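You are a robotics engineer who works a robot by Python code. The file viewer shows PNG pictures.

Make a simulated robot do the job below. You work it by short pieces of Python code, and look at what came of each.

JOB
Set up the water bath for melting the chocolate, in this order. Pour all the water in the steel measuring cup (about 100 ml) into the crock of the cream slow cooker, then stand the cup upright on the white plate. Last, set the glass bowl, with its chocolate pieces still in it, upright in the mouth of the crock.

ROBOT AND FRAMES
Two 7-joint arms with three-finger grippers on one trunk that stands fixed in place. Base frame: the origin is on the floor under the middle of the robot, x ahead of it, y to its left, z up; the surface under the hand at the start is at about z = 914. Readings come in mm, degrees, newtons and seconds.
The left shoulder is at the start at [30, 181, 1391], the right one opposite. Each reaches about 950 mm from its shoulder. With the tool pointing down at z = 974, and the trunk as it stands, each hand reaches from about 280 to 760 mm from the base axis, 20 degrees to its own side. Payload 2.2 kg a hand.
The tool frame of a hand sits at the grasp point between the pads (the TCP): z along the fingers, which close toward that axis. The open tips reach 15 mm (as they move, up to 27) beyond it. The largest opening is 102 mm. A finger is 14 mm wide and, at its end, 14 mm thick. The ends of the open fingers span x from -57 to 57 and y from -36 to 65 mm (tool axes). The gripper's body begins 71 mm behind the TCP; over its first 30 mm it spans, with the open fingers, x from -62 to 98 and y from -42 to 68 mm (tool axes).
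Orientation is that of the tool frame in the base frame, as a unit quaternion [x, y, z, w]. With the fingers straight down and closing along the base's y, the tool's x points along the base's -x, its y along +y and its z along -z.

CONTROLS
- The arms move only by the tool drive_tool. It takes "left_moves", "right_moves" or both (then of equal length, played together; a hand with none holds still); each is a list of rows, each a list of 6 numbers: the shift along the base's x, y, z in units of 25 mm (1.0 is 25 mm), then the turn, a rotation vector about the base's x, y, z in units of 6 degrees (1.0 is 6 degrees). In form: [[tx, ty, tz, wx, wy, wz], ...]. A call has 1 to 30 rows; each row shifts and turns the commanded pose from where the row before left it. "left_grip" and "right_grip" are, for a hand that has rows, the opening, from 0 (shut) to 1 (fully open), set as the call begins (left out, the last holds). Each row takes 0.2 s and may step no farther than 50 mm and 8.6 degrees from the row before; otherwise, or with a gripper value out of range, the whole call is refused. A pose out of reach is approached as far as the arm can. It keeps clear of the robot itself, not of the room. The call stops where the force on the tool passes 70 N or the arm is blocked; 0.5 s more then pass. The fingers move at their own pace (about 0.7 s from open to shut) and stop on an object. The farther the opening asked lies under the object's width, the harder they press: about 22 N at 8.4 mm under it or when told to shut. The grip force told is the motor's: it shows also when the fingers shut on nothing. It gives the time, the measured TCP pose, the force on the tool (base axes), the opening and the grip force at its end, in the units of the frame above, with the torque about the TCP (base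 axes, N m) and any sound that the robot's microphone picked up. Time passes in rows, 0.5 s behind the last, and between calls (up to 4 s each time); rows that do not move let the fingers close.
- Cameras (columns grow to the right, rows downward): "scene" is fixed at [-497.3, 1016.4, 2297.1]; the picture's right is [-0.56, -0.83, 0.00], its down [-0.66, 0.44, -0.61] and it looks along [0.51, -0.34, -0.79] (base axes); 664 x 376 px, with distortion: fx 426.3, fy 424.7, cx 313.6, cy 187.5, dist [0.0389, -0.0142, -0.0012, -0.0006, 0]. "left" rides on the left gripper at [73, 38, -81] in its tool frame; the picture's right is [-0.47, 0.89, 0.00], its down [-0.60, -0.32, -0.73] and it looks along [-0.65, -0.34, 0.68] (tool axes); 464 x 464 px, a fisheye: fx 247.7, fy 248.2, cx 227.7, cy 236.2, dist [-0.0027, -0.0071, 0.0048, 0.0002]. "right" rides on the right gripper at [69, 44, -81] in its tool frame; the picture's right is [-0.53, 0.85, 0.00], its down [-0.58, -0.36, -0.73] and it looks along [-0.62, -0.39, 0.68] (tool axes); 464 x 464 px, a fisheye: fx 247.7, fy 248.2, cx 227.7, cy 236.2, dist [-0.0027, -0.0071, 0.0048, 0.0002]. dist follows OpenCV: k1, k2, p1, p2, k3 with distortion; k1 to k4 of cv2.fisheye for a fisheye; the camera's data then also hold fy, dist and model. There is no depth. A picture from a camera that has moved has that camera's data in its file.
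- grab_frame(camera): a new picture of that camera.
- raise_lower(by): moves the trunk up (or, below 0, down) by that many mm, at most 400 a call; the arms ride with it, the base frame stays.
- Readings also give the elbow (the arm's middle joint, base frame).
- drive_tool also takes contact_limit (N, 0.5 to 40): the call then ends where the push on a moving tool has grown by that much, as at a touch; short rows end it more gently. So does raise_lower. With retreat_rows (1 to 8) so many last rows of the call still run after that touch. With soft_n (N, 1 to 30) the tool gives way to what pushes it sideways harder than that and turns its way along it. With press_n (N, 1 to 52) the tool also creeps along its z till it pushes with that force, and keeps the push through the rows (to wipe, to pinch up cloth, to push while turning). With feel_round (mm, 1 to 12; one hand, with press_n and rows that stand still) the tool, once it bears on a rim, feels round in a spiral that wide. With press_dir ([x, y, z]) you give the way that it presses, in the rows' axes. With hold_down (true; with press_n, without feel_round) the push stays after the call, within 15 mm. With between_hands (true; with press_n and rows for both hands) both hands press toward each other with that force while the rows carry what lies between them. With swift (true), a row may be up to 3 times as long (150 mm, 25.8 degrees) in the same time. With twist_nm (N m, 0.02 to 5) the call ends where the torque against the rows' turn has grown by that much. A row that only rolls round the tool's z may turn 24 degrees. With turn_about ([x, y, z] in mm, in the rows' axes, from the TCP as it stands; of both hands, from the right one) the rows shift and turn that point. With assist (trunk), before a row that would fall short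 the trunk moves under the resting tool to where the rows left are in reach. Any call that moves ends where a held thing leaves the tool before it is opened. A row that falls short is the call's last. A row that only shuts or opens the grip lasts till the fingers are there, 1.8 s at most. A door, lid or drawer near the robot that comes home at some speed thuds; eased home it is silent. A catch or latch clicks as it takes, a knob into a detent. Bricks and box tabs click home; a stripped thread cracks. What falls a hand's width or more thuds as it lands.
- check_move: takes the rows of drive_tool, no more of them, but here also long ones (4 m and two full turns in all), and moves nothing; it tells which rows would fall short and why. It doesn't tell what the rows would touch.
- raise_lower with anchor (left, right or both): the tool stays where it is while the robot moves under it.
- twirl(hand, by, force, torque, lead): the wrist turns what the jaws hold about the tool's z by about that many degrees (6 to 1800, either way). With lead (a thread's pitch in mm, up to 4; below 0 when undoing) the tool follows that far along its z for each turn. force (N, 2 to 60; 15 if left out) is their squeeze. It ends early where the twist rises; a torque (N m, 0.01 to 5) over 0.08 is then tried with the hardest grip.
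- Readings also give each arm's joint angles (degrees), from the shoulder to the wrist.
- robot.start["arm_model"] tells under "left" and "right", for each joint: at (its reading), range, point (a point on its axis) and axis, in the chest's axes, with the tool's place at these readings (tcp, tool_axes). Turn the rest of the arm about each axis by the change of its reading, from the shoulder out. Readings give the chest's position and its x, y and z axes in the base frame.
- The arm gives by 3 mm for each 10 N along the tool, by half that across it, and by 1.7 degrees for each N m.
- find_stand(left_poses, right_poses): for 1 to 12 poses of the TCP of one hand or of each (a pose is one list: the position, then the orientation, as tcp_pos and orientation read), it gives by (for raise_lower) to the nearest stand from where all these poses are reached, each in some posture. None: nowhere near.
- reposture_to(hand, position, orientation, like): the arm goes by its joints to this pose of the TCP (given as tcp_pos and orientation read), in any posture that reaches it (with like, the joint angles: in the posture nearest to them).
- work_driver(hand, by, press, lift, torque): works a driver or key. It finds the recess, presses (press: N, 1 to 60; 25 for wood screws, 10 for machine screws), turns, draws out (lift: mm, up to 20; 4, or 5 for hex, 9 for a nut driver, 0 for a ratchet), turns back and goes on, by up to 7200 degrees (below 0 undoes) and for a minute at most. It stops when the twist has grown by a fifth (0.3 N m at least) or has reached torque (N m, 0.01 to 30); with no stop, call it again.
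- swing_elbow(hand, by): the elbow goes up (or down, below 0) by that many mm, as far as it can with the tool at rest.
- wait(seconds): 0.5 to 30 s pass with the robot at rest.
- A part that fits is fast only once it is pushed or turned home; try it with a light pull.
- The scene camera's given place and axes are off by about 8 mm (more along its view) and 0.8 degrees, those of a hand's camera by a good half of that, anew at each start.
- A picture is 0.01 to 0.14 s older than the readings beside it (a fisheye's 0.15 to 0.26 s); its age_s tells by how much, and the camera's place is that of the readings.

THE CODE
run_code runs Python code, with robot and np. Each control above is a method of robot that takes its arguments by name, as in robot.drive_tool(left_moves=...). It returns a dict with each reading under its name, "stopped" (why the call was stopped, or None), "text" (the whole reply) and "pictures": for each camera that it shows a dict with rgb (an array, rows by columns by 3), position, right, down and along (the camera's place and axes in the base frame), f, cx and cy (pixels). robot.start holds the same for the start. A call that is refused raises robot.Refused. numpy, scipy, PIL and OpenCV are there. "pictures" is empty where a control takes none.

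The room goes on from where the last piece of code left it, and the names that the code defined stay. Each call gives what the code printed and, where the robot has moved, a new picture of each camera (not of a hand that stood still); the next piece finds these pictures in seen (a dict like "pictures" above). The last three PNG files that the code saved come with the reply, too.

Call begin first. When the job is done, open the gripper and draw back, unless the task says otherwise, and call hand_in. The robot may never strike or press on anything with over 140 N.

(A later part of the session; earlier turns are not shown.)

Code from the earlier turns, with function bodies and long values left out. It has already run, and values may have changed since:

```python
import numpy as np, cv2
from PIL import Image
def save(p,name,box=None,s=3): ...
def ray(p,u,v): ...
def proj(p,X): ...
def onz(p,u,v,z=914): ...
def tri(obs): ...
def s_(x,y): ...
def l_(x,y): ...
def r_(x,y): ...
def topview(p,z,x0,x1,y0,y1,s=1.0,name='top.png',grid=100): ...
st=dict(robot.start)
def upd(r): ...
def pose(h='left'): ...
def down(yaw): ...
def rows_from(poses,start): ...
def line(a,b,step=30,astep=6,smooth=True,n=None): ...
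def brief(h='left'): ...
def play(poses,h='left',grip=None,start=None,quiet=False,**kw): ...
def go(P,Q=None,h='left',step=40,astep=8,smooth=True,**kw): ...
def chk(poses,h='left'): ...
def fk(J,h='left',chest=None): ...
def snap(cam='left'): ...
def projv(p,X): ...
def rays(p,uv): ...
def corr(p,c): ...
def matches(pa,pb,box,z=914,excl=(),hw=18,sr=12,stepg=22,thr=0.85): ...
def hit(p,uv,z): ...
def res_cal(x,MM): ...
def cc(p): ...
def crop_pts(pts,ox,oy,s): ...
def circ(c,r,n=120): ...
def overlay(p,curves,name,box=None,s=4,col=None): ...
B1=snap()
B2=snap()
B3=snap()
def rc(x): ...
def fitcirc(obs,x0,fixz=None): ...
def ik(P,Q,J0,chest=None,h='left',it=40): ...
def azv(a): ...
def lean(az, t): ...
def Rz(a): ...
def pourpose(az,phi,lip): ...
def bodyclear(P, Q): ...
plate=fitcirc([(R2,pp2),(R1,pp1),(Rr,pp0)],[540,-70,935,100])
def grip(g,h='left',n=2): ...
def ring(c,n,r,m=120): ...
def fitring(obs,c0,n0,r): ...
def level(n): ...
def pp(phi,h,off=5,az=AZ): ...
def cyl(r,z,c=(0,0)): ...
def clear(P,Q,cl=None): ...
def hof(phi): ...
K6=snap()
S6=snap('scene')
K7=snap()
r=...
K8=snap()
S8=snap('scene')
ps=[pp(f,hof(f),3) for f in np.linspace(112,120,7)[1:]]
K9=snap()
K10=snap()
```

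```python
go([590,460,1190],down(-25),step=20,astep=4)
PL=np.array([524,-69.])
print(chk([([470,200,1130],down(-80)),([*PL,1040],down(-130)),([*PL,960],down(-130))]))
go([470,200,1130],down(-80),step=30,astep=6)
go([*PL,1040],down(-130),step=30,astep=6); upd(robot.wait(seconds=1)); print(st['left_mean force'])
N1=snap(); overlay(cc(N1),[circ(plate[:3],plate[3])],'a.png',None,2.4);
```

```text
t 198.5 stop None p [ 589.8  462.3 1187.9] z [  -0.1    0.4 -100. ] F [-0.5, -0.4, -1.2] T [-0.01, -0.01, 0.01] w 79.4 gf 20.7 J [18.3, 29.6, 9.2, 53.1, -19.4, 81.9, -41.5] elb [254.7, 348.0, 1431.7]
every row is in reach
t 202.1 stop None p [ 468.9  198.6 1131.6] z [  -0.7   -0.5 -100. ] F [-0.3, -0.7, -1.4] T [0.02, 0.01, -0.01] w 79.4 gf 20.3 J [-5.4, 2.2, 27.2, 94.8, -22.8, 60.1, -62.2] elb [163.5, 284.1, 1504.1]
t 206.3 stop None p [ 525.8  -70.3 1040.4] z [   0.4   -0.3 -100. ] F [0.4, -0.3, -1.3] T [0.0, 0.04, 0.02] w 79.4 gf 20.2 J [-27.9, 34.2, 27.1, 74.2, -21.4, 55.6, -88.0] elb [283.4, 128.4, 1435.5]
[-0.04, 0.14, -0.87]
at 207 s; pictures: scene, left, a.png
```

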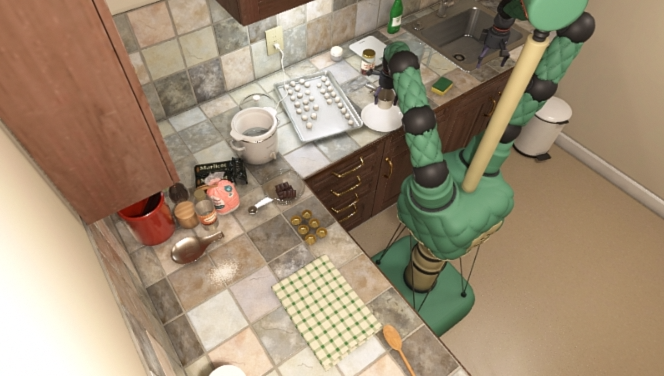

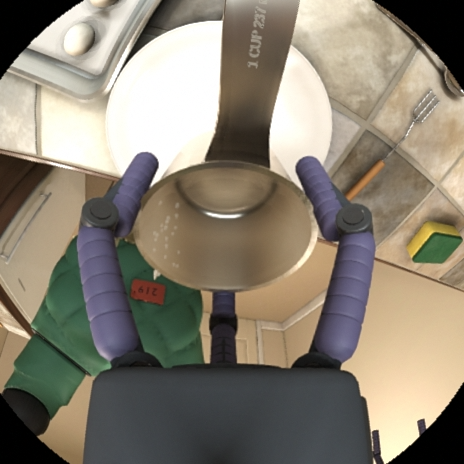

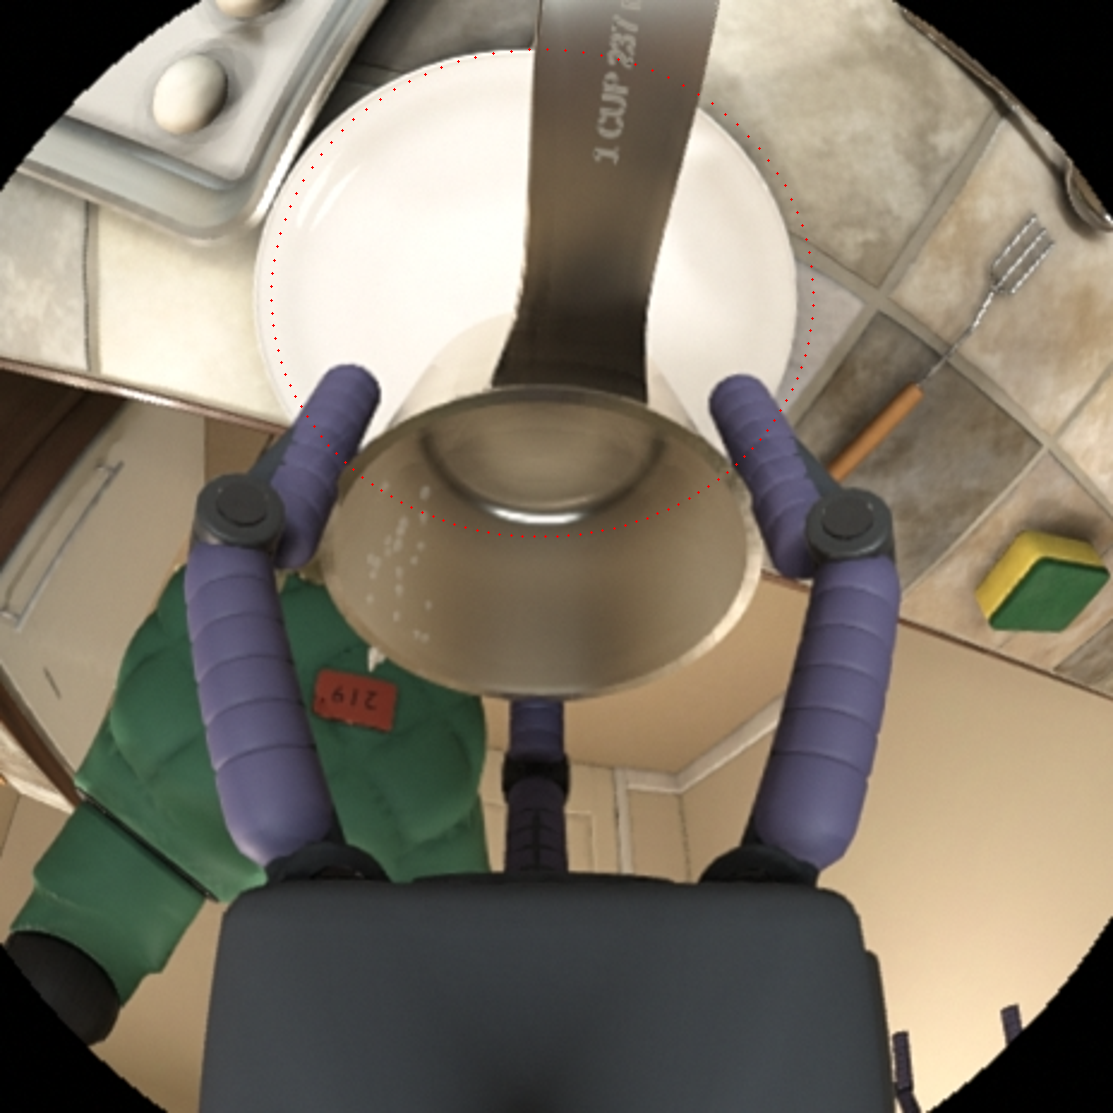

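```python
Qp=down(-130)
go([525,-63,982],Qp,step=10,contact_limit=3)
if not st['stopped']:
    play(line(pose(),([525,-63,955],Qp),n=27,smooth=False),contact_limit=2.5)
upd(robot.wait(seconds=1)); print(st['left_mean force'],pose()[0])
```

```text
t 210.5 stop None p [523.1 -61.3 982.4] z [   0.1   -0.2 -100. ] F [0.1, 0.2, -0.1] T [-0.01, 0.01, 0.0] w 79.4 gf 20.7 J [-25.5, 36.9, 30.0, 74.9, -23.9, 49.3, -87.3] elb [300.5, 124.4, 1412.8]
t 215.5 stop stopped in row 22 (left hand): the force on the tool changed by as much as was asked; the commanded pose now lies on the row's line, as far along as the tool got p [526.7 -63.  965.5] z [   0.    0. -100.] F [0.9, -0.3, -0.7] T [0.0, 0.02, 0.03] w 79.4 gf 20.2 J [-25.0, 39.0, 30.5, 73.7, -24.7, 48.0, -86.8] elb [306.9, 120.5, 1399.7]
[-0.02, -0.08, -0.5] [526.6 -62.9 965.6]
at 216 s; pictures: scene, left
```

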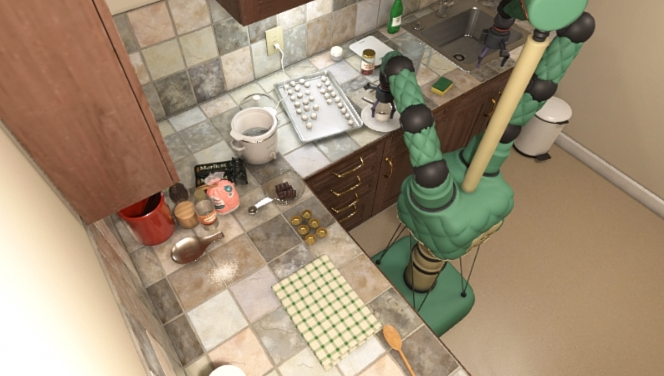

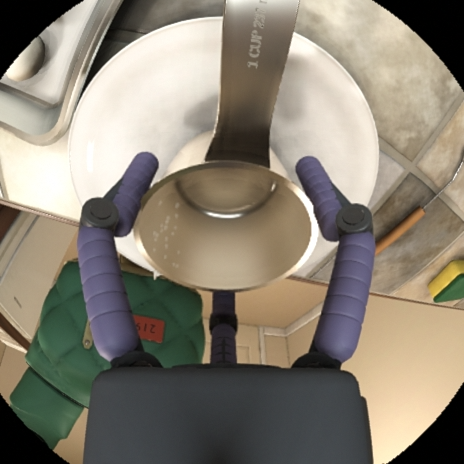

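```python
upd(robot.drive_tool(left_moves=[[0,0,-0.02,0,0,0],[0]*6,[0]*6,[0]*6])); print(st.get('left_mean force'),pose()[0])
for g in(0.78,0.82,0.88,1.0): grip(g)
go(pose()[0]+[0,0,90],Qp,step=12,contact_limit=4); robot.wait(seconds=0.5)
N2=snap(); save(snap('scene'),'b.png',(330,60,440,160),8)
```

```text
[-0.29, -0.29, 0.65] [527.2 -62.9 965. ]
g 0.78 w 79.8 gf 6.2 F [0.3, 0.0, 1.4] T [0.08, -0.01, -0.01] p [526.8 -62.8 964.8] None
g 0.82 w 81.1 gf 0.3 F [-0.2, 0.5, -0.2] T [0.0, -0.03, -0.01] p [526.4 -62.6 964.3] None
g 0.88 w 87.9 gf 0.0 F [-1.0, -0.3, 0.2] T [0.02, -0.02, 0.02] p [526.  -62.7 964.2] None
g 1.0 w 99.9 gf 0.1 F [-0.4, -0.1, -0.1] T [0.02, 0.0, 0.03] p [527.4 -62.7 964.2] None
t 225.9 stop None p [ 526.1  -62.9 1053.5] z [   0.4    0.6 -100. ] F [-0.6, 0.0, -0.3] T [0.0, -0.03, -0.03] w 99.9 gf 0.0 J [-27.9, 33.2, 26.4, 74.7, -21.6, 57.2, -88.3] elb [279.5, 132.9, 1442.4]
at 226 s; pictures: scene, left, b.png
```

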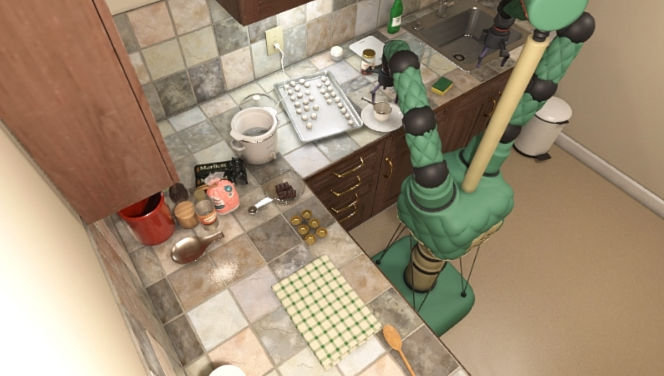

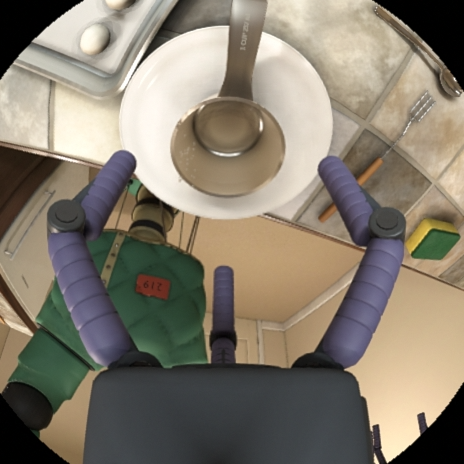

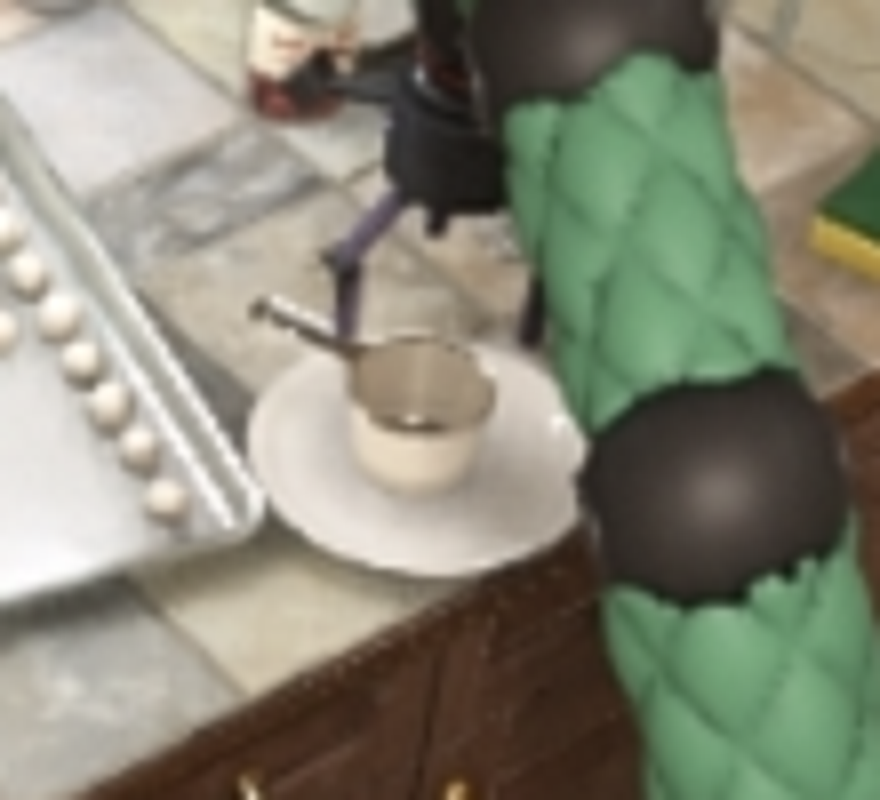

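```python
CAMT=np.array([73,38,-81.])
def view(campos,az,ln):
    Q=lean(az,ln)*down(az+27.8); return np.array(campos)-Q.apply(CAMT),Q
V1=view([335,335,982],70,58); print(V1[0])
mid=([400,250,1150],down(0)); mid2=([360,330,1120],down(97.8))
up1=(V1[0]+[-10,-30,70],V1[1])
print(chk([mid,mid2,up1,V1]))
for f in(90,210,330): print(V1[0]+V1[1].apply(np.r_[58*azv(f)[:2],10]))
print(V1[0]+V1[1].apply([0,0,-228]))
```

```text
[ 373.   440.7 1008.9]
every row is in reach
[322.8 452.7 980.6]
[ 388.5  476.7 1052.7]
[416.4 416.5 977.4]
[ 306.9  259.  1129.7]
at 226 s; pictures: scene
```

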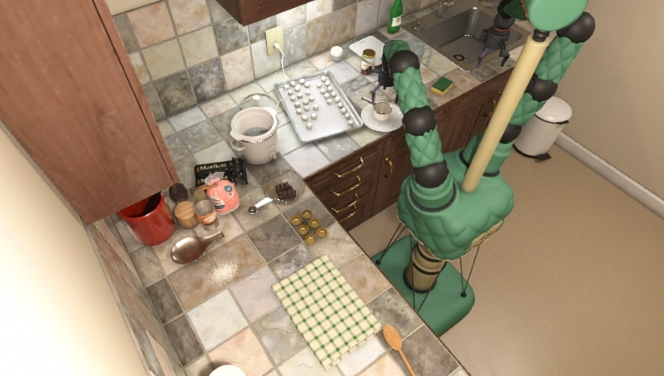

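```python
go([500,0,1150],down(-110)); go(*mid); go(*mid2); go(*up1,step=25,astep=5); robot.wait(seconds=0.5); B4=snap()
go(*V1,step=10,contact_limit=3); robot.wait(seconds=0.5); B5=snap()
save(B4['rgb'][::-1,::-1],'a.png',(90,170,390,464),4); save(B5['rgb'][::-1,::-1],'b.png',(90,170,390,420),4)
```

```text
t 227.9 stop None p [ 501.     0.4 1149.8] z [   0.3   -0.5 -100. ] F [0.5, 0.1, -0.6] T [0.0, -0.03, -0.02] w 99.9 gf 0.1 J [-26.6, 19.2, 24.4, 81.7, -19.8, 64.8, -73.4] elb [221.7, 188.7, 1493.0]
t 233.0 stop None p [ 400.7  250.4 1149.7] z [  -0.     0.2 -100. ] F [-1.4, -0.3, 0.0] T [0.0, 0.01, -0.01] w 99.9 gf 0.0 J [0.0, -12.3, 29.9, 103.9, -23.2, 60.4, 11.9] elb [83.1, 302.2, 1518.1]
t 237.9 stop None p [ 358.3  328.9 1119.8] z [   0.2   -0.1 -100. ] F [0.0, -0.3, 0.2] T [-0.04, 0.02, -0.03] w 99.9 gf 0.1 J [14.5, -20.2, 35.5, 105.7, -23.6, 56.0, 96.1] elb [53.8, 309.3, 1514.1]
t 242.1 stop None p [ 364.1  410.7 1079.5] z [ 29.1  79.7 -53. ] F [-0.5, 0.3, 0.1] T [-0.02, 0.02, 0.02] w 99.9 gf 0.1 J [8.8, -34.1, 70.0, 108.1, -103.9, 64.3, 164.9] elb [64.9, 284.9, 1457.0]
t 246.6 stop None p [ 372.3  441.1 1007.9] z [ 29.   79.7 -53.1] F [0.2, -0.2, -0.1] T [0.01, -0.05, 0.04] w 99.9 gf 0.0 J [18.7, -31.1, 83.2, 95.8, -114.9, 60.4, 171.2] elb [99.5, 287.6, 1410.8]
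at 247 s; pictures: scene, left, a.png, b.png
```

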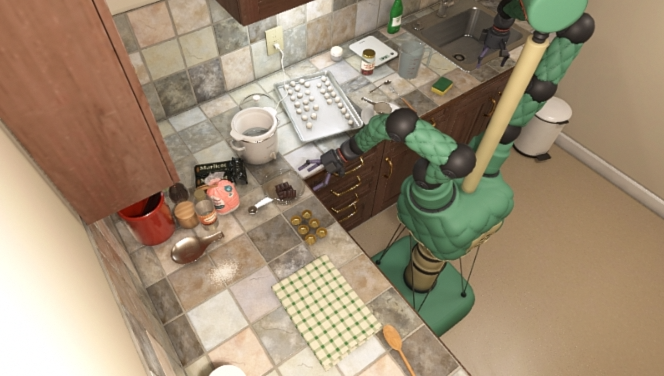

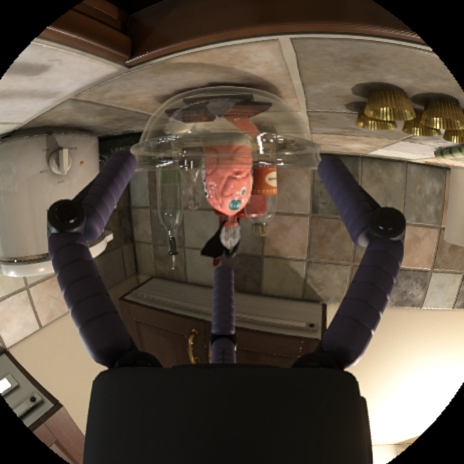

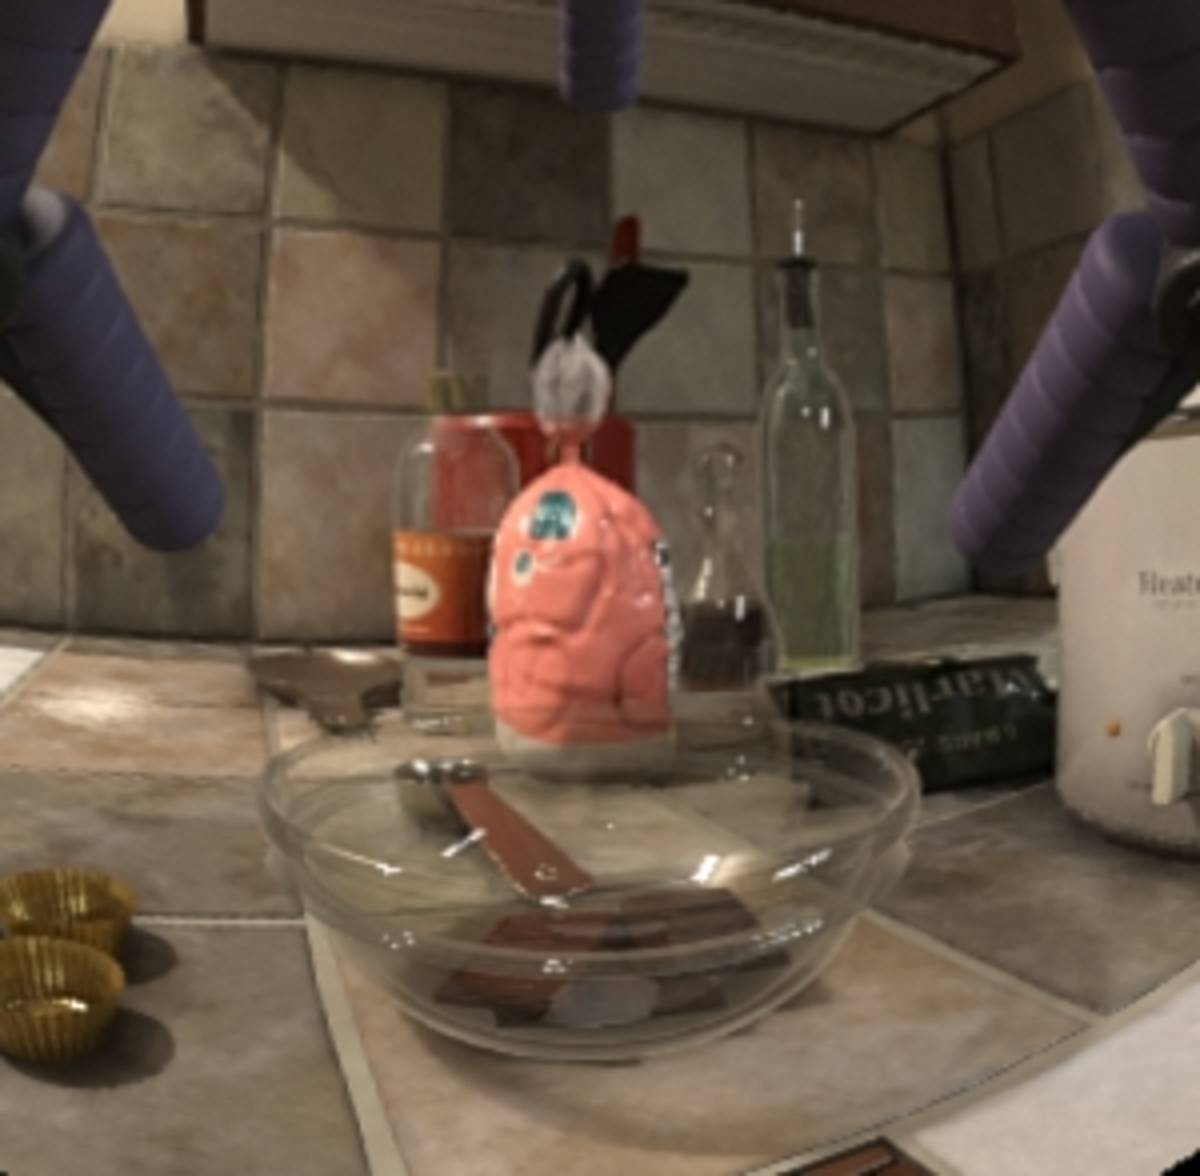

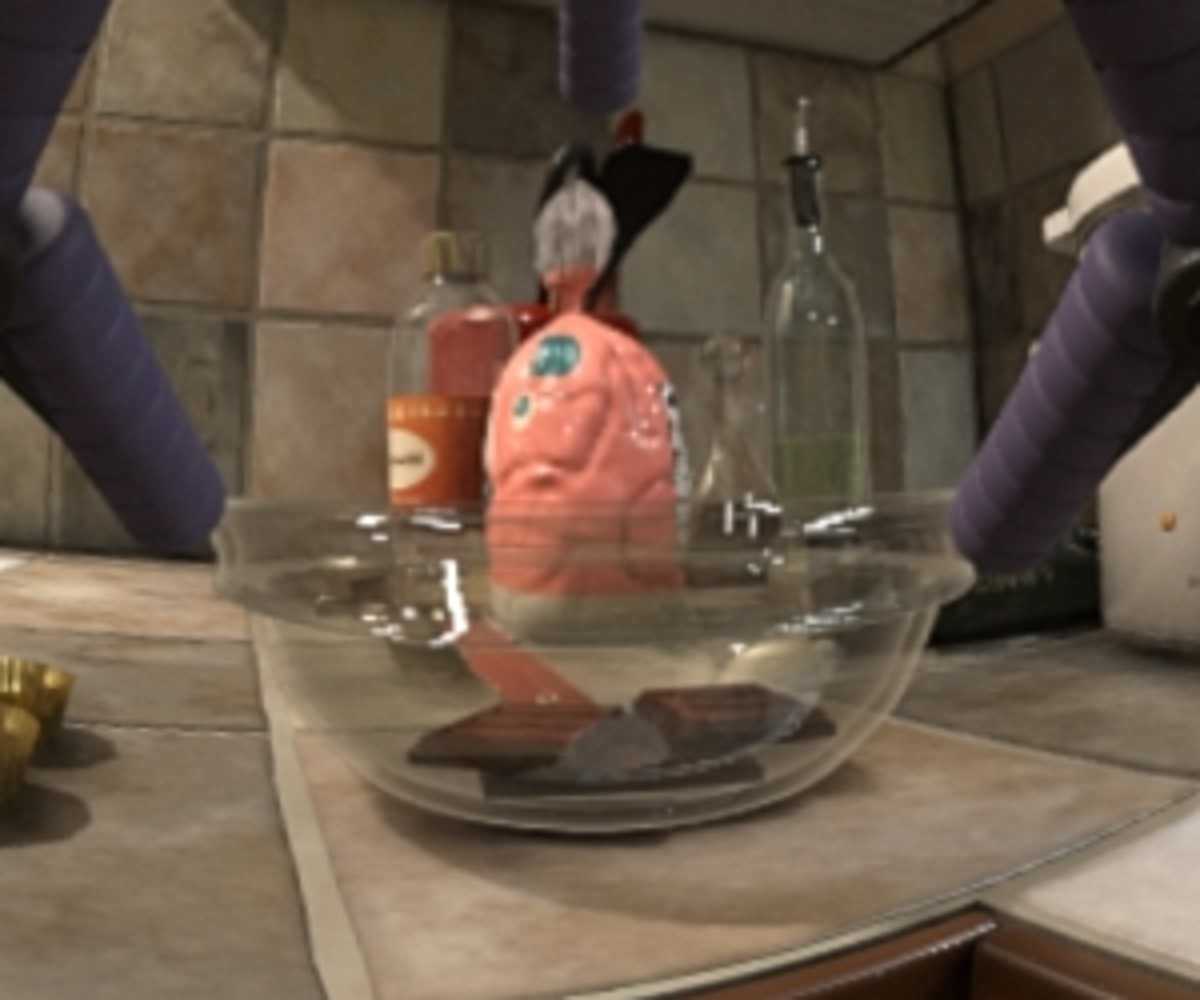

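```python
def flip_pts(pts): return 463-crop_pts(pts,90,170,4)
rb4=flip_pts([(258,800),(285,748),(380,722),(700,705),(830,722),(900,752),(921,790)])
rb5=flip_pts([(400,501),(600,499),(800,494)])
side1=crop_pts([(293,630),(931,630),(900,740),(790,840),(520,858),(400,810),(325,735)],60,60,4)
side2=crop_pts([(421,620),(1052,600),(1030,720),(470,760),(580,835)],60,60,4)
side3=crop_pts([(423,610),(1066,590),(1030,720),(860,832),(490,770),(440,700)],60,60,4)
bowl=fitcirc([(cc(B1),side1),(cc(B2),side2),(cc(B3),side3),(cc(B4),rb4),(cc(B5),rb5)],[408,538,982,85])
def prof(p,uv,c):
    d=rays(p,uv); o=p['position']; t=((c[:2]-o[:2])@d[:,:2].T)/np.sum(d[:,:2]**2,1); X=o+d*t[:,None]
    return np.c_[np.linalg.norm(X[:,:2]-c[:2],axis=1),X[:,2]]
print(prof(cc(B5),flip_pts([(228,503),(213,535),(220,560),(215,588),(247,610),(262,655),(300,720),(350,770),(400,800)]),bowl))
print(prof(cc(B5),flip_pts([(955,490),(955,550),(975,575),(941,603),(925,650),(890,715),(840,770),(780,803)]),bowl))
# profile map: each pixel is the tangent point for radius r and height z
p=cc(B5); o=p['position']; D=np.linalg.norm(bowl[:2]-o[:2]); e=(bowl[:2]-o[:2])/D; s_=np.array([e[1],-e[0]])
rr,zz=np.meshgrid(np.arange(-100,100,1/8),np.arange(1000,905,-1/8)); sn=rr/D
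X=np.stack([bowl[0]+rr*np.sqrt(1-sn**2)*s_[0]-rr*sn*e[0],bowl[1]+rr*np.sqrt(1-sn**2)*s_[1]-rr*sn*e[1],zz],-1)
uv=proj(p,X.reshape(-1,3)).reshape(*rr.shape,2).astype(np.float32); im=cv2.remap(p['rgb'],uv[...,0],uv[...,1],cv2.INTER_CUBIC)
im=np.clip((im/255.)**0.8*1.35*255,0,255).astype(np.uint8)
for r_ in range(-90,91,10):
    for z_ in range(910,1000,10): cv2.drawMarker(im,(int((r_+100)*8),int((1000-z_)*8)),(0,0,255),0,5,1)
    cv2.putText(im,str(r_),(int((r_+100)*8)-10,12),0,.45,(0,0,255),1)
for z_ in range(910,1000,10): cv2.putText(im,str(z_),(0,int((1000-z_)*8)+4),0,.45,(0,0,255),1)
Image.fromarray(im).save('a.png')
```

```text
circle [408.6 539.1 978.5  83.1] rms px 1.07
[[ 79.1 977.3]
 [ 82.2 970.5]
 [ 80.7 965.4]
 [ 81.7 959.6]
 [ 75.1 955. ]
 [ 72.  945.3]
 [ 64.3 930.7]
 [ 53.9 918.6]
 [ 43.2 910.8]]
[[ 79.3 978.4]
 [ 79.  966. ]
 [ 83.  960.7]
 [ 75.9 955. ]
 [ 72.5 945. ]
 [ 65.2 930.6]
 [ 54.6 917.6]
 [ 41.6 909.2]]
at 247 s; pictures: a.png
```

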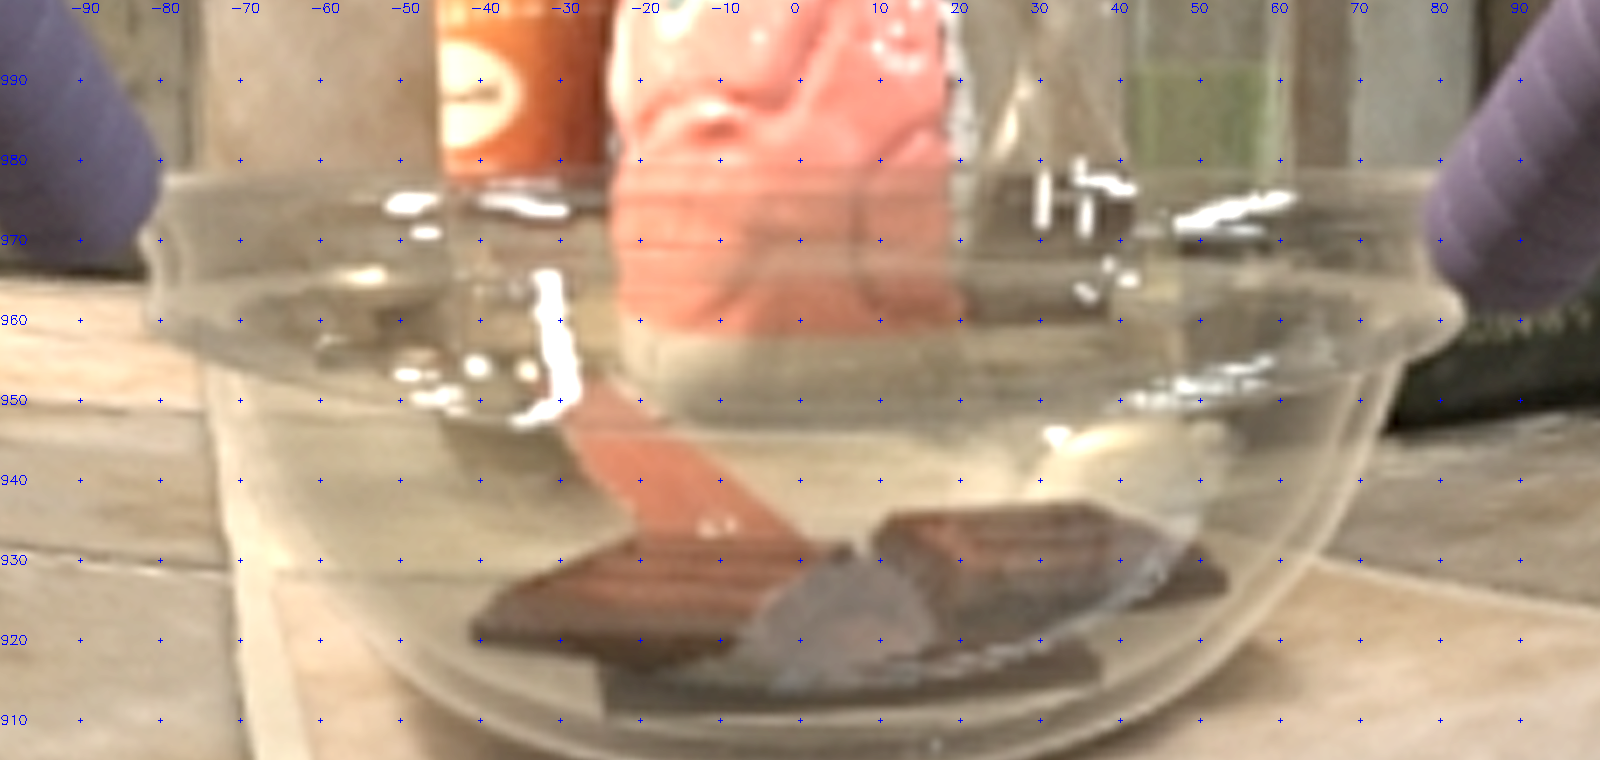

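```python
BW=np.array([408.6,539.1,978.5])
go(*up1,step=15)
BAZ=30; Qb=lean(BAZ,12)*down(BAZ+30)
Pb=np.r_[BW[:2]-85.8*azv(BAZ)[:2],978.0]
print(chk([(Pb+[0,0,110],Qb),(Pb,Qb),(Pb+[0,0,190],Qb),(Pb+[270,-33,190],Qb),(Pb+[270,-33,120],Qb)]))
go(Pb+[0,0,110],Qb,step=25,astep=6)
grip(0.12,n=4); robot.wait(seconds=0.5); F1=snap()
grip(0.40,n=4); robot.wait(seconds=0.5); F2=snap()
def tipc(p,w,zs=(10,15,20,25)):
    a,b=p['tcp']; return [a+b.apply([np.r_[(w/2+7)*azv(f)[:2],z] for f in(90,210,330)]) for z in zs]
Image.fromarray(np.hstack([overlay(cc(F1),tipc(F1,12),None,(130,130,330,330),4.5),overlay(cc(F2),tipc(F2,40),None,(130,130,330,330),4.5)])).save('a.png')
```

```text
t 249.5 stop None p [ 363.8  410.6 1080.5] z [ 29.1  79.7 -53. ] F [-0.6, -0.5, 0.1] T [-0.01, 0.0, -0.03] w 99.9 gf 0.0 J [8.5, -38.9, 74.9, 105.2, -102.2, 63.8, 161.8] elb [51.6, 278.5, 1445.2]
every row is in reach
t 253.1 stop None p [ 334.7  495.6 1086.8] z [ 18.1  10.1 -97.8] F [0.1, 0.7, 0.4] T [0.01, 0.0, -0.02] w 99.9 gf 0.0 J [41.6, -6.0, 11.4, 116.9, -21.0, 33.8, 31.9] elb [57.0, 328.6, 1525.8]
g 0.12 w 9.9 gf 0.2 F [1.0, 0.3, -0.1] T [0.01, 0.02, 0.02] p [ 335.1  495.7 1086.4] None
g 0.4 w 39.2 gf 0.0 F [0.7, 0.1, -0.7] T [0.04, 0.0, -0.05] p [ 334.9  495.7 1086.9] None
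at 257 s; pictures: scene, left, a.png
```

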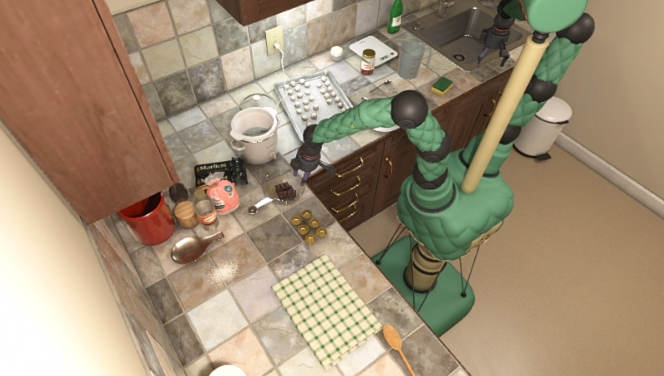

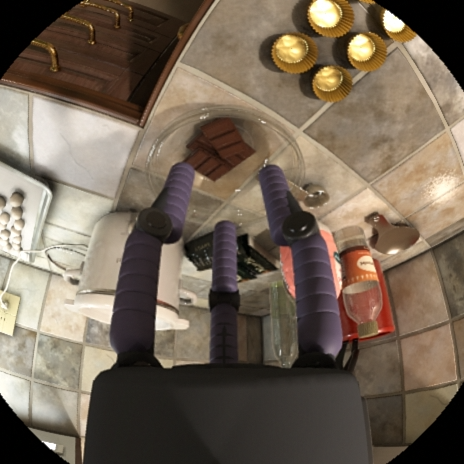

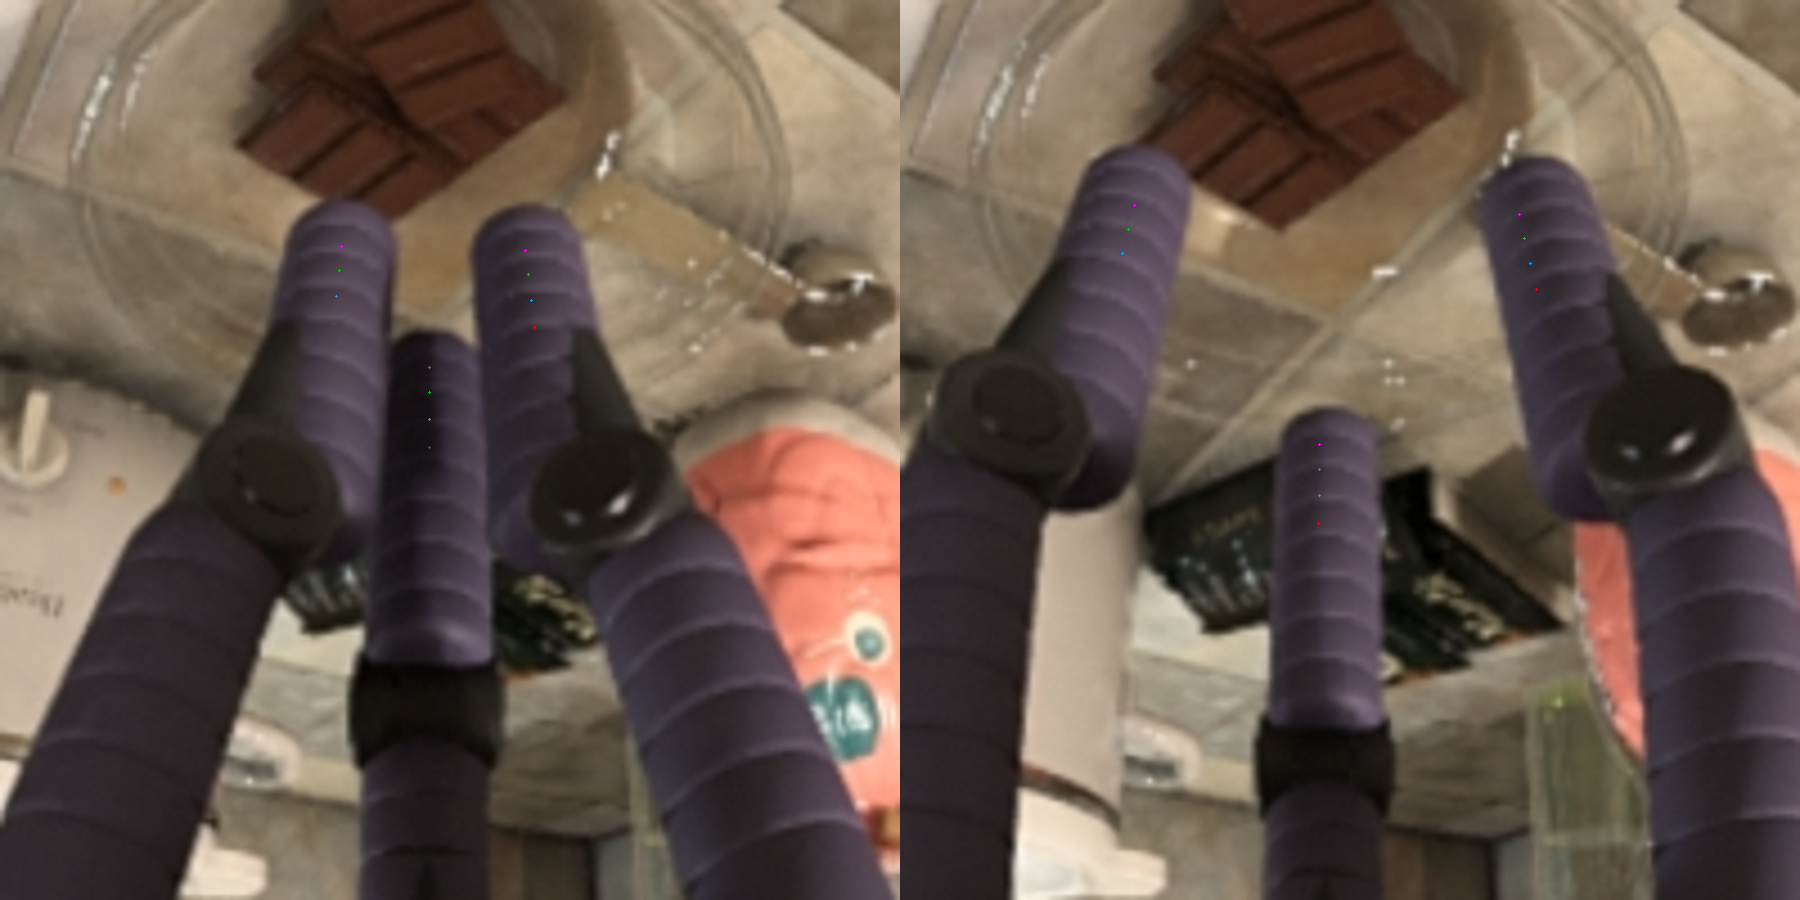

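```python
go([265,690,1050],down(60),grip=0.17)
go([265,690,958],down(60),step=20)
play(line(pose(),([265,690,934],down(60)),n=24,smooth=False),contact_limit=2)
upd(robot.wait(seconds=0.5)); print(st['left_mean force'],pose()[0]); T1=snap(); ztouch=pose()[0][2]
go([265,690,1060],down(60),step=20)
```

```text
t 260.2 stop None p [ 264.3  689.8 1049.1] z [   0.5    0.3 -100. ] F [0.8, -0.1, 0.1] T [-0.01, 0.01, -0.02] w 15.2 gf 0.1 J [62.5, 17.7, 4.5, 87.0, -11.2, 53.0, 2.9] elb [106.6, 435.1, 1457.9]
t 262.2 stop None p [264.7 689.6 960.2] z [  -0.1   -0.5 -100. ] F [-0.4, -0.2, -0.5] T [0.01, -0.02, -0.02] w 15.2 gf 0.0 J [63.9, 24.0, 8.6, 86.1, -12.4, 44.1, 3.8] elb [122.5, 460.9, 1412.7]
t 266.6 stop stopped in row 20 (left hand): the force on the tool changed by as much as was asked; the commanded pose now lies on the row's line, as far along as the tool got p [265.3 689.9 941.2] z [  -0.8   -0.2 -100. ] F [-1.6, 0.0, 0.4] T [0.0, -0.01, 0.04] w 15.2 gf 0.0 J [64.0, 25.7, 9.3, 85.3, -13.5, 42.5, 4.3] elb [125.7, 469.7, 1402.7]
[-0.25, -0.12, 0.15] [265.5 689.9 941.2]
t 269.6 stop None p [ 263.3  690.6 1060.5] z [   0.1    0.3 -100. ] F [-0.8, -0.2, 0.6] T [0.04, 0.01, -0.02] w 15.2 gf 0.1 J [62.2, 16.7, 5.1, 86.0, -11.3, 54.6, 3.0] elb [105.4, 430.7, 1460.0]
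at 270 s; pictures: scene, left
```

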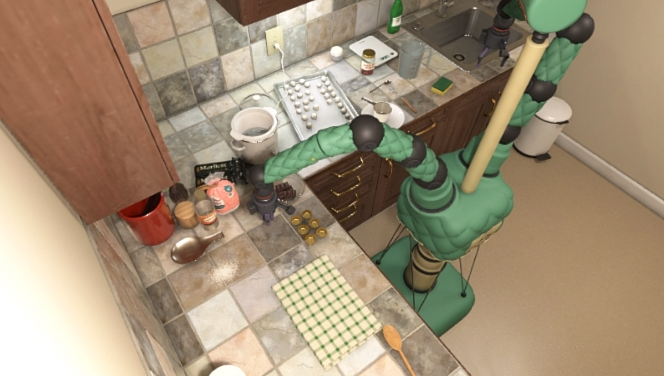

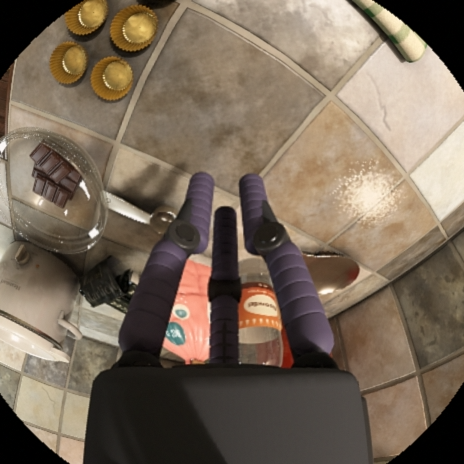

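```python
go(Pb+[-10,-6,100],Qb,grip=0.45,step=30)
go(Pb-Qb.apply([0,0,45]),Qb,step=10,contact_limit=3); robot.wait(seconds=0.5); B6=snap()
overlay(cc(B6),[circ(BW-[0,0,1],82.5),circ(BW-[0,0,17.5],83)],'a.png',(90,70,370,330),4.2);
```

```text
t 272.6 stop None p [ 325.   489.4 1078.3] z [ 18.6  10.7 -97.7] F [-0.3, -0.6, -0.2] T [0.04, -0.01, 0.02] w 44.1 gf 0.1 J [42.0, -9.1, 15.9, 117.2, -22.3, 32.0, 32.7] elb [51.9, 327.7, 1527.6]
t 276.2 stop None p [ 325.5  491.9 1022. ] z [ 17.8  10.1 -97.9] F [0.1, 0.6, 1.0] T [0.02, 0.04, 0.01] w 44.1 gf 0.1 J [44.6, -4.5, 20.4, 116.2, -26.2, 24.2, 35.4] elb [83.8, 352.4, 1505.9]
at 277 s; pictures: scene, left, a.png
```

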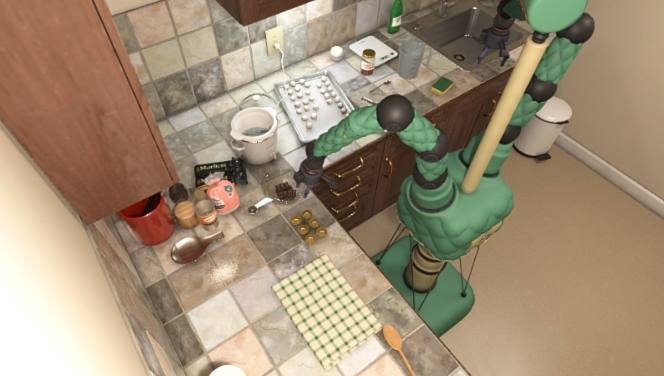

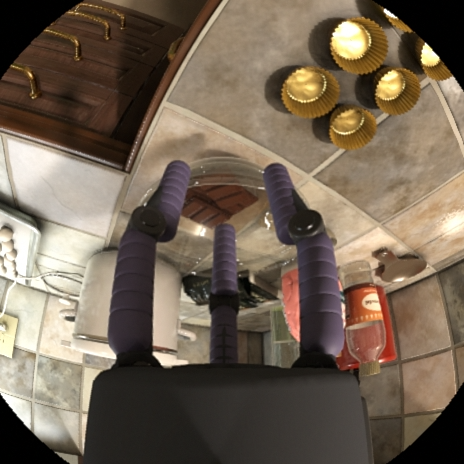

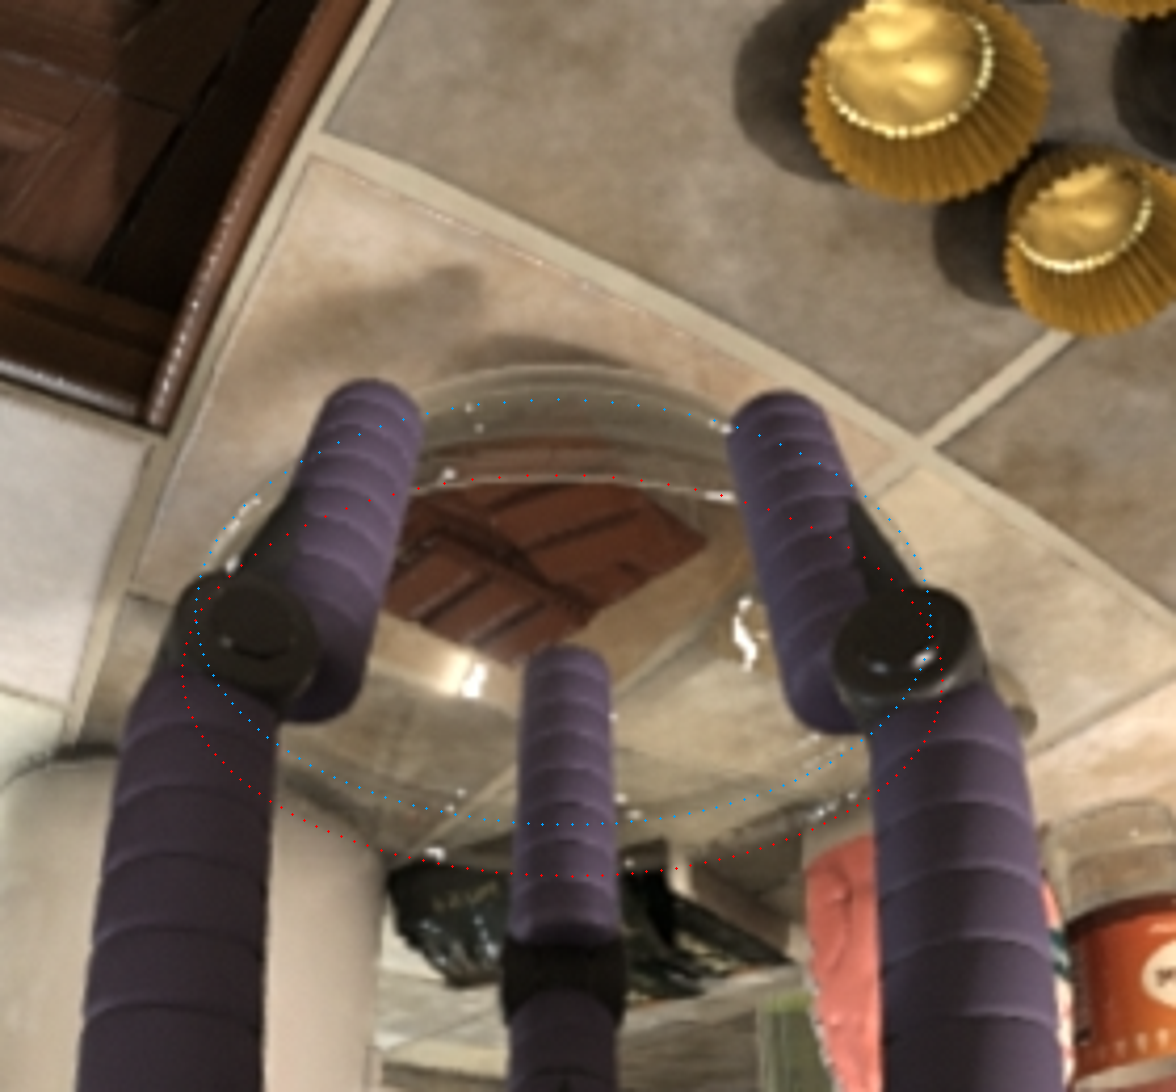

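```python
go(pose()[0]+[0,0,90],Qb,step=25)
upd(robot.raise_lower(by=-80)); brief()
go(Pb-Qb.apply([0,0,42]),Qb,step=10,contact_limit=3)
print(chk([(Pb,Qb),(Pb+[0,0,190],Qb),(Pb+[270,-33,190],Qb),(Pb+[270,-33,110],Qb)]))
go(Pb,Qb,step=5,contact_limit=3); robot.wait(seconds=0.5); B7=snap()
overlay(cc(B7),[circ(BW-[0,0,1],82.5),circ(BW-[0,0,17.5],83)],'a.png',(90,110,370,370),4.2);
```

```text
t 278.4 stop None p [ 325.2  491.  1111.6] z [ 17.7  10.3 -97.9] F [0.1, 0.6, 0.2] T [0.0, -0.01, -0.01] w 44.1 gf 0.0 J [40.9, -10.9, 13.9, 115.5, -19.9, 37.8, 30.5] elb [40.7, 315.1, 1531.4]
t 279.9 stop None p [ 324.8  492.5 1033.1] z [ 18.   10.2 -97.8] F [-0.4, 0.3, 0.9] T [0.02, -0.01, -0.03] w 44.1 gf 0.2 J [40.9, -9.8, 11.7, 116.7, -20.0, 37.7, 30.6] elb [40.0, 317.8, 1453.2]
t 281.1 stop None p [ 327.5  489.3 1018.7] z [ 18.1  10.9 -97.8] F [-0.3, -0.9, 0.2] T [0.02, -0.02, 0.0] w 44.1 gf 0.1 J [41.0, -9.1, 13.0, 117.2, -21.4, 35.1, 32.2] elb [46.9, 316.6, 1451.3]
every row is in reach
t 284.2 stop None p [334.  496.8 976.6] z [ 18.1  10.9 -97.8] F [0.1, 0.7, -0.3] T [-0.02, -0.01, 0.01] w 44.1 gf 0.0 J [42.8, -5.1, 15.7, 115.9, -23.5, 29.4, 33.5] elb [70.9, 339.9, 1437.3]
at 285 s; pictures: scene, right, left, a.png
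```

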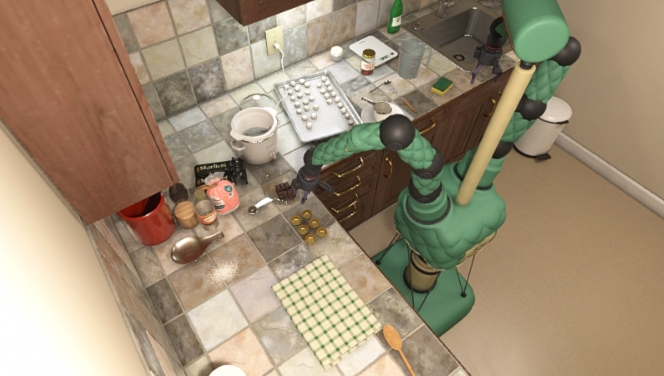

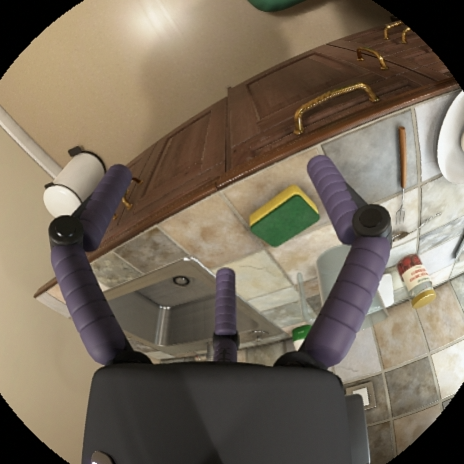

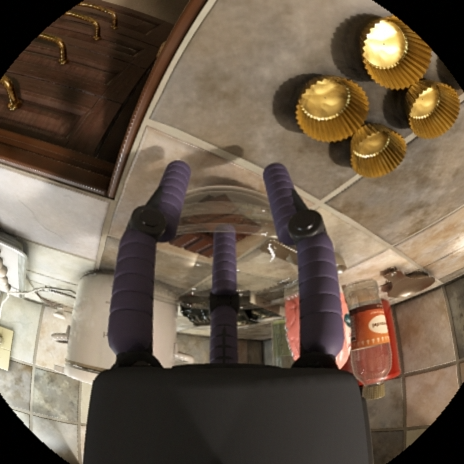

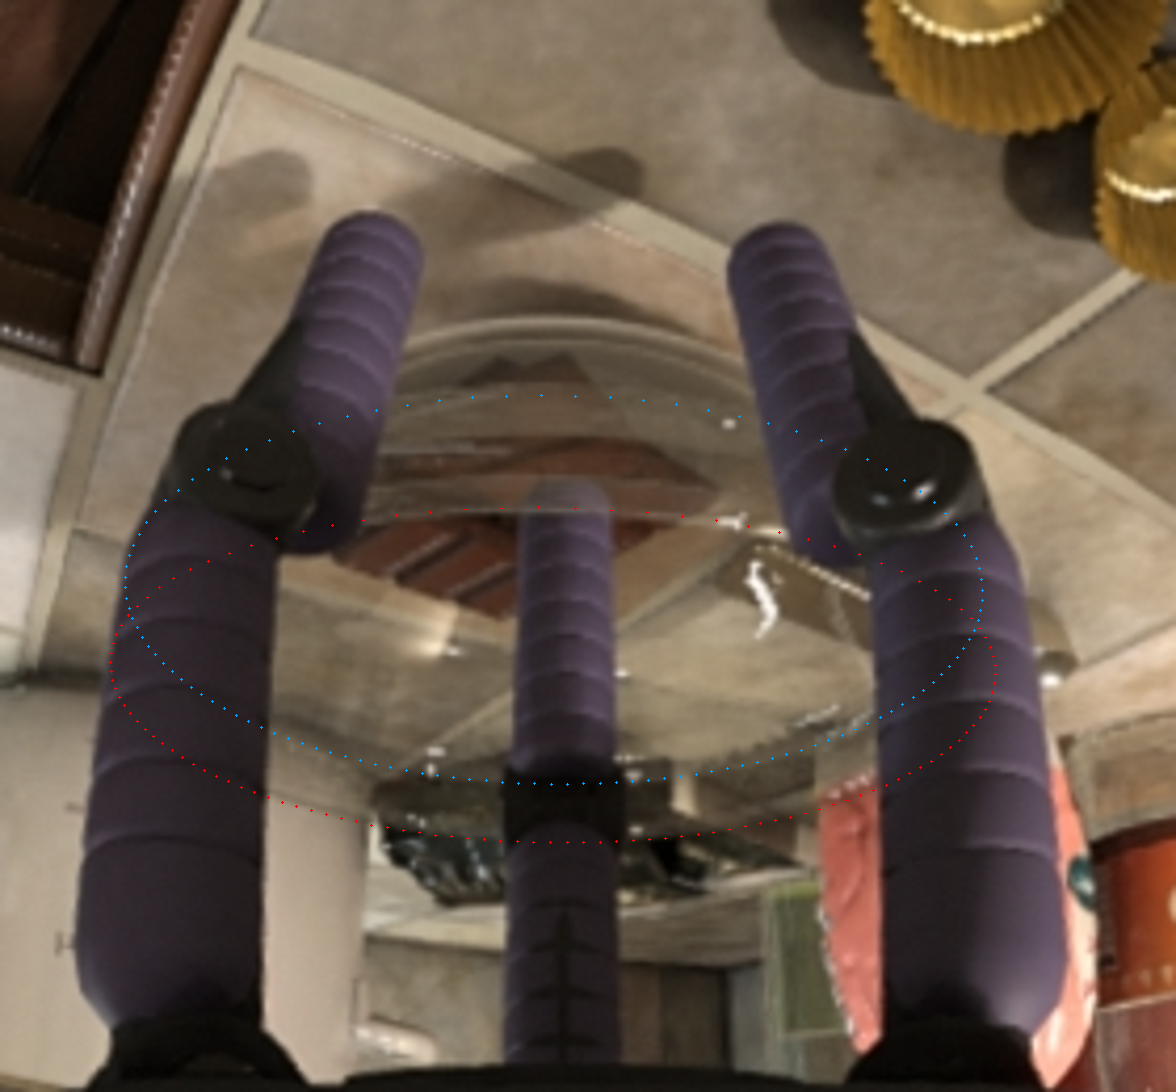

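```python
for g in(0.30,0.24,0.20,0.16,0.12,0.08,0.0): grip(g)
upd(robot.wait(seconds=0.5)); print(st['left_mean force']); B8=snap()
overlay(cc(B8),[circ(BW-[0,0,1],82.5),circ(BW-[0,0,17.5],83)],'a.png',(90,110,370,370),4.2);
```

```text
g 0.3 w 27.9 gf 0.0 F [0.2, 0.8, 0.4] T [0.02, -0.01, 0.02] p [333.9 496.9 976.1] None
g 0.24 w 22.2 gf 0.1 F [0.4, -0.6, 0.3] T [-0.02, 0.02, 0.0] p [334.1 496.6 976.6] None
g 0.2 w 18.6 gf 0.6 F [0.1, 0.3, 0.8] T [0.0, -0.03, 0.03] p [334.4 498.7 977.4] None
g 0.16 w 17.6 gf 9.7 F [0.4, 0.3, 1.2] T [0.07, -0.07, -0.02] p [334.  498.  977.2] None
g 0.12 w 17.2 gf 21.5 F [0.2, 0.4, 0.5] T [0.15, -0.14, -0.01] p [333.9 498.1 977.2] None
g 0.08 w 17.2 gf 20.6 F [0.9, 0.7, 1.8] T [0.13, -0.2, -0.03] p [333.9 498.1 977.2] None
g 0.0 w 17.2 gf 21.5 F [1.4, 1.0, 1.0] T [0.12, -0.18, -0.04] p [333.9 498.1 977.2] None
[1.17, 0.65, 0.87]
at 292 s; pictures: scene, left, a.png
```

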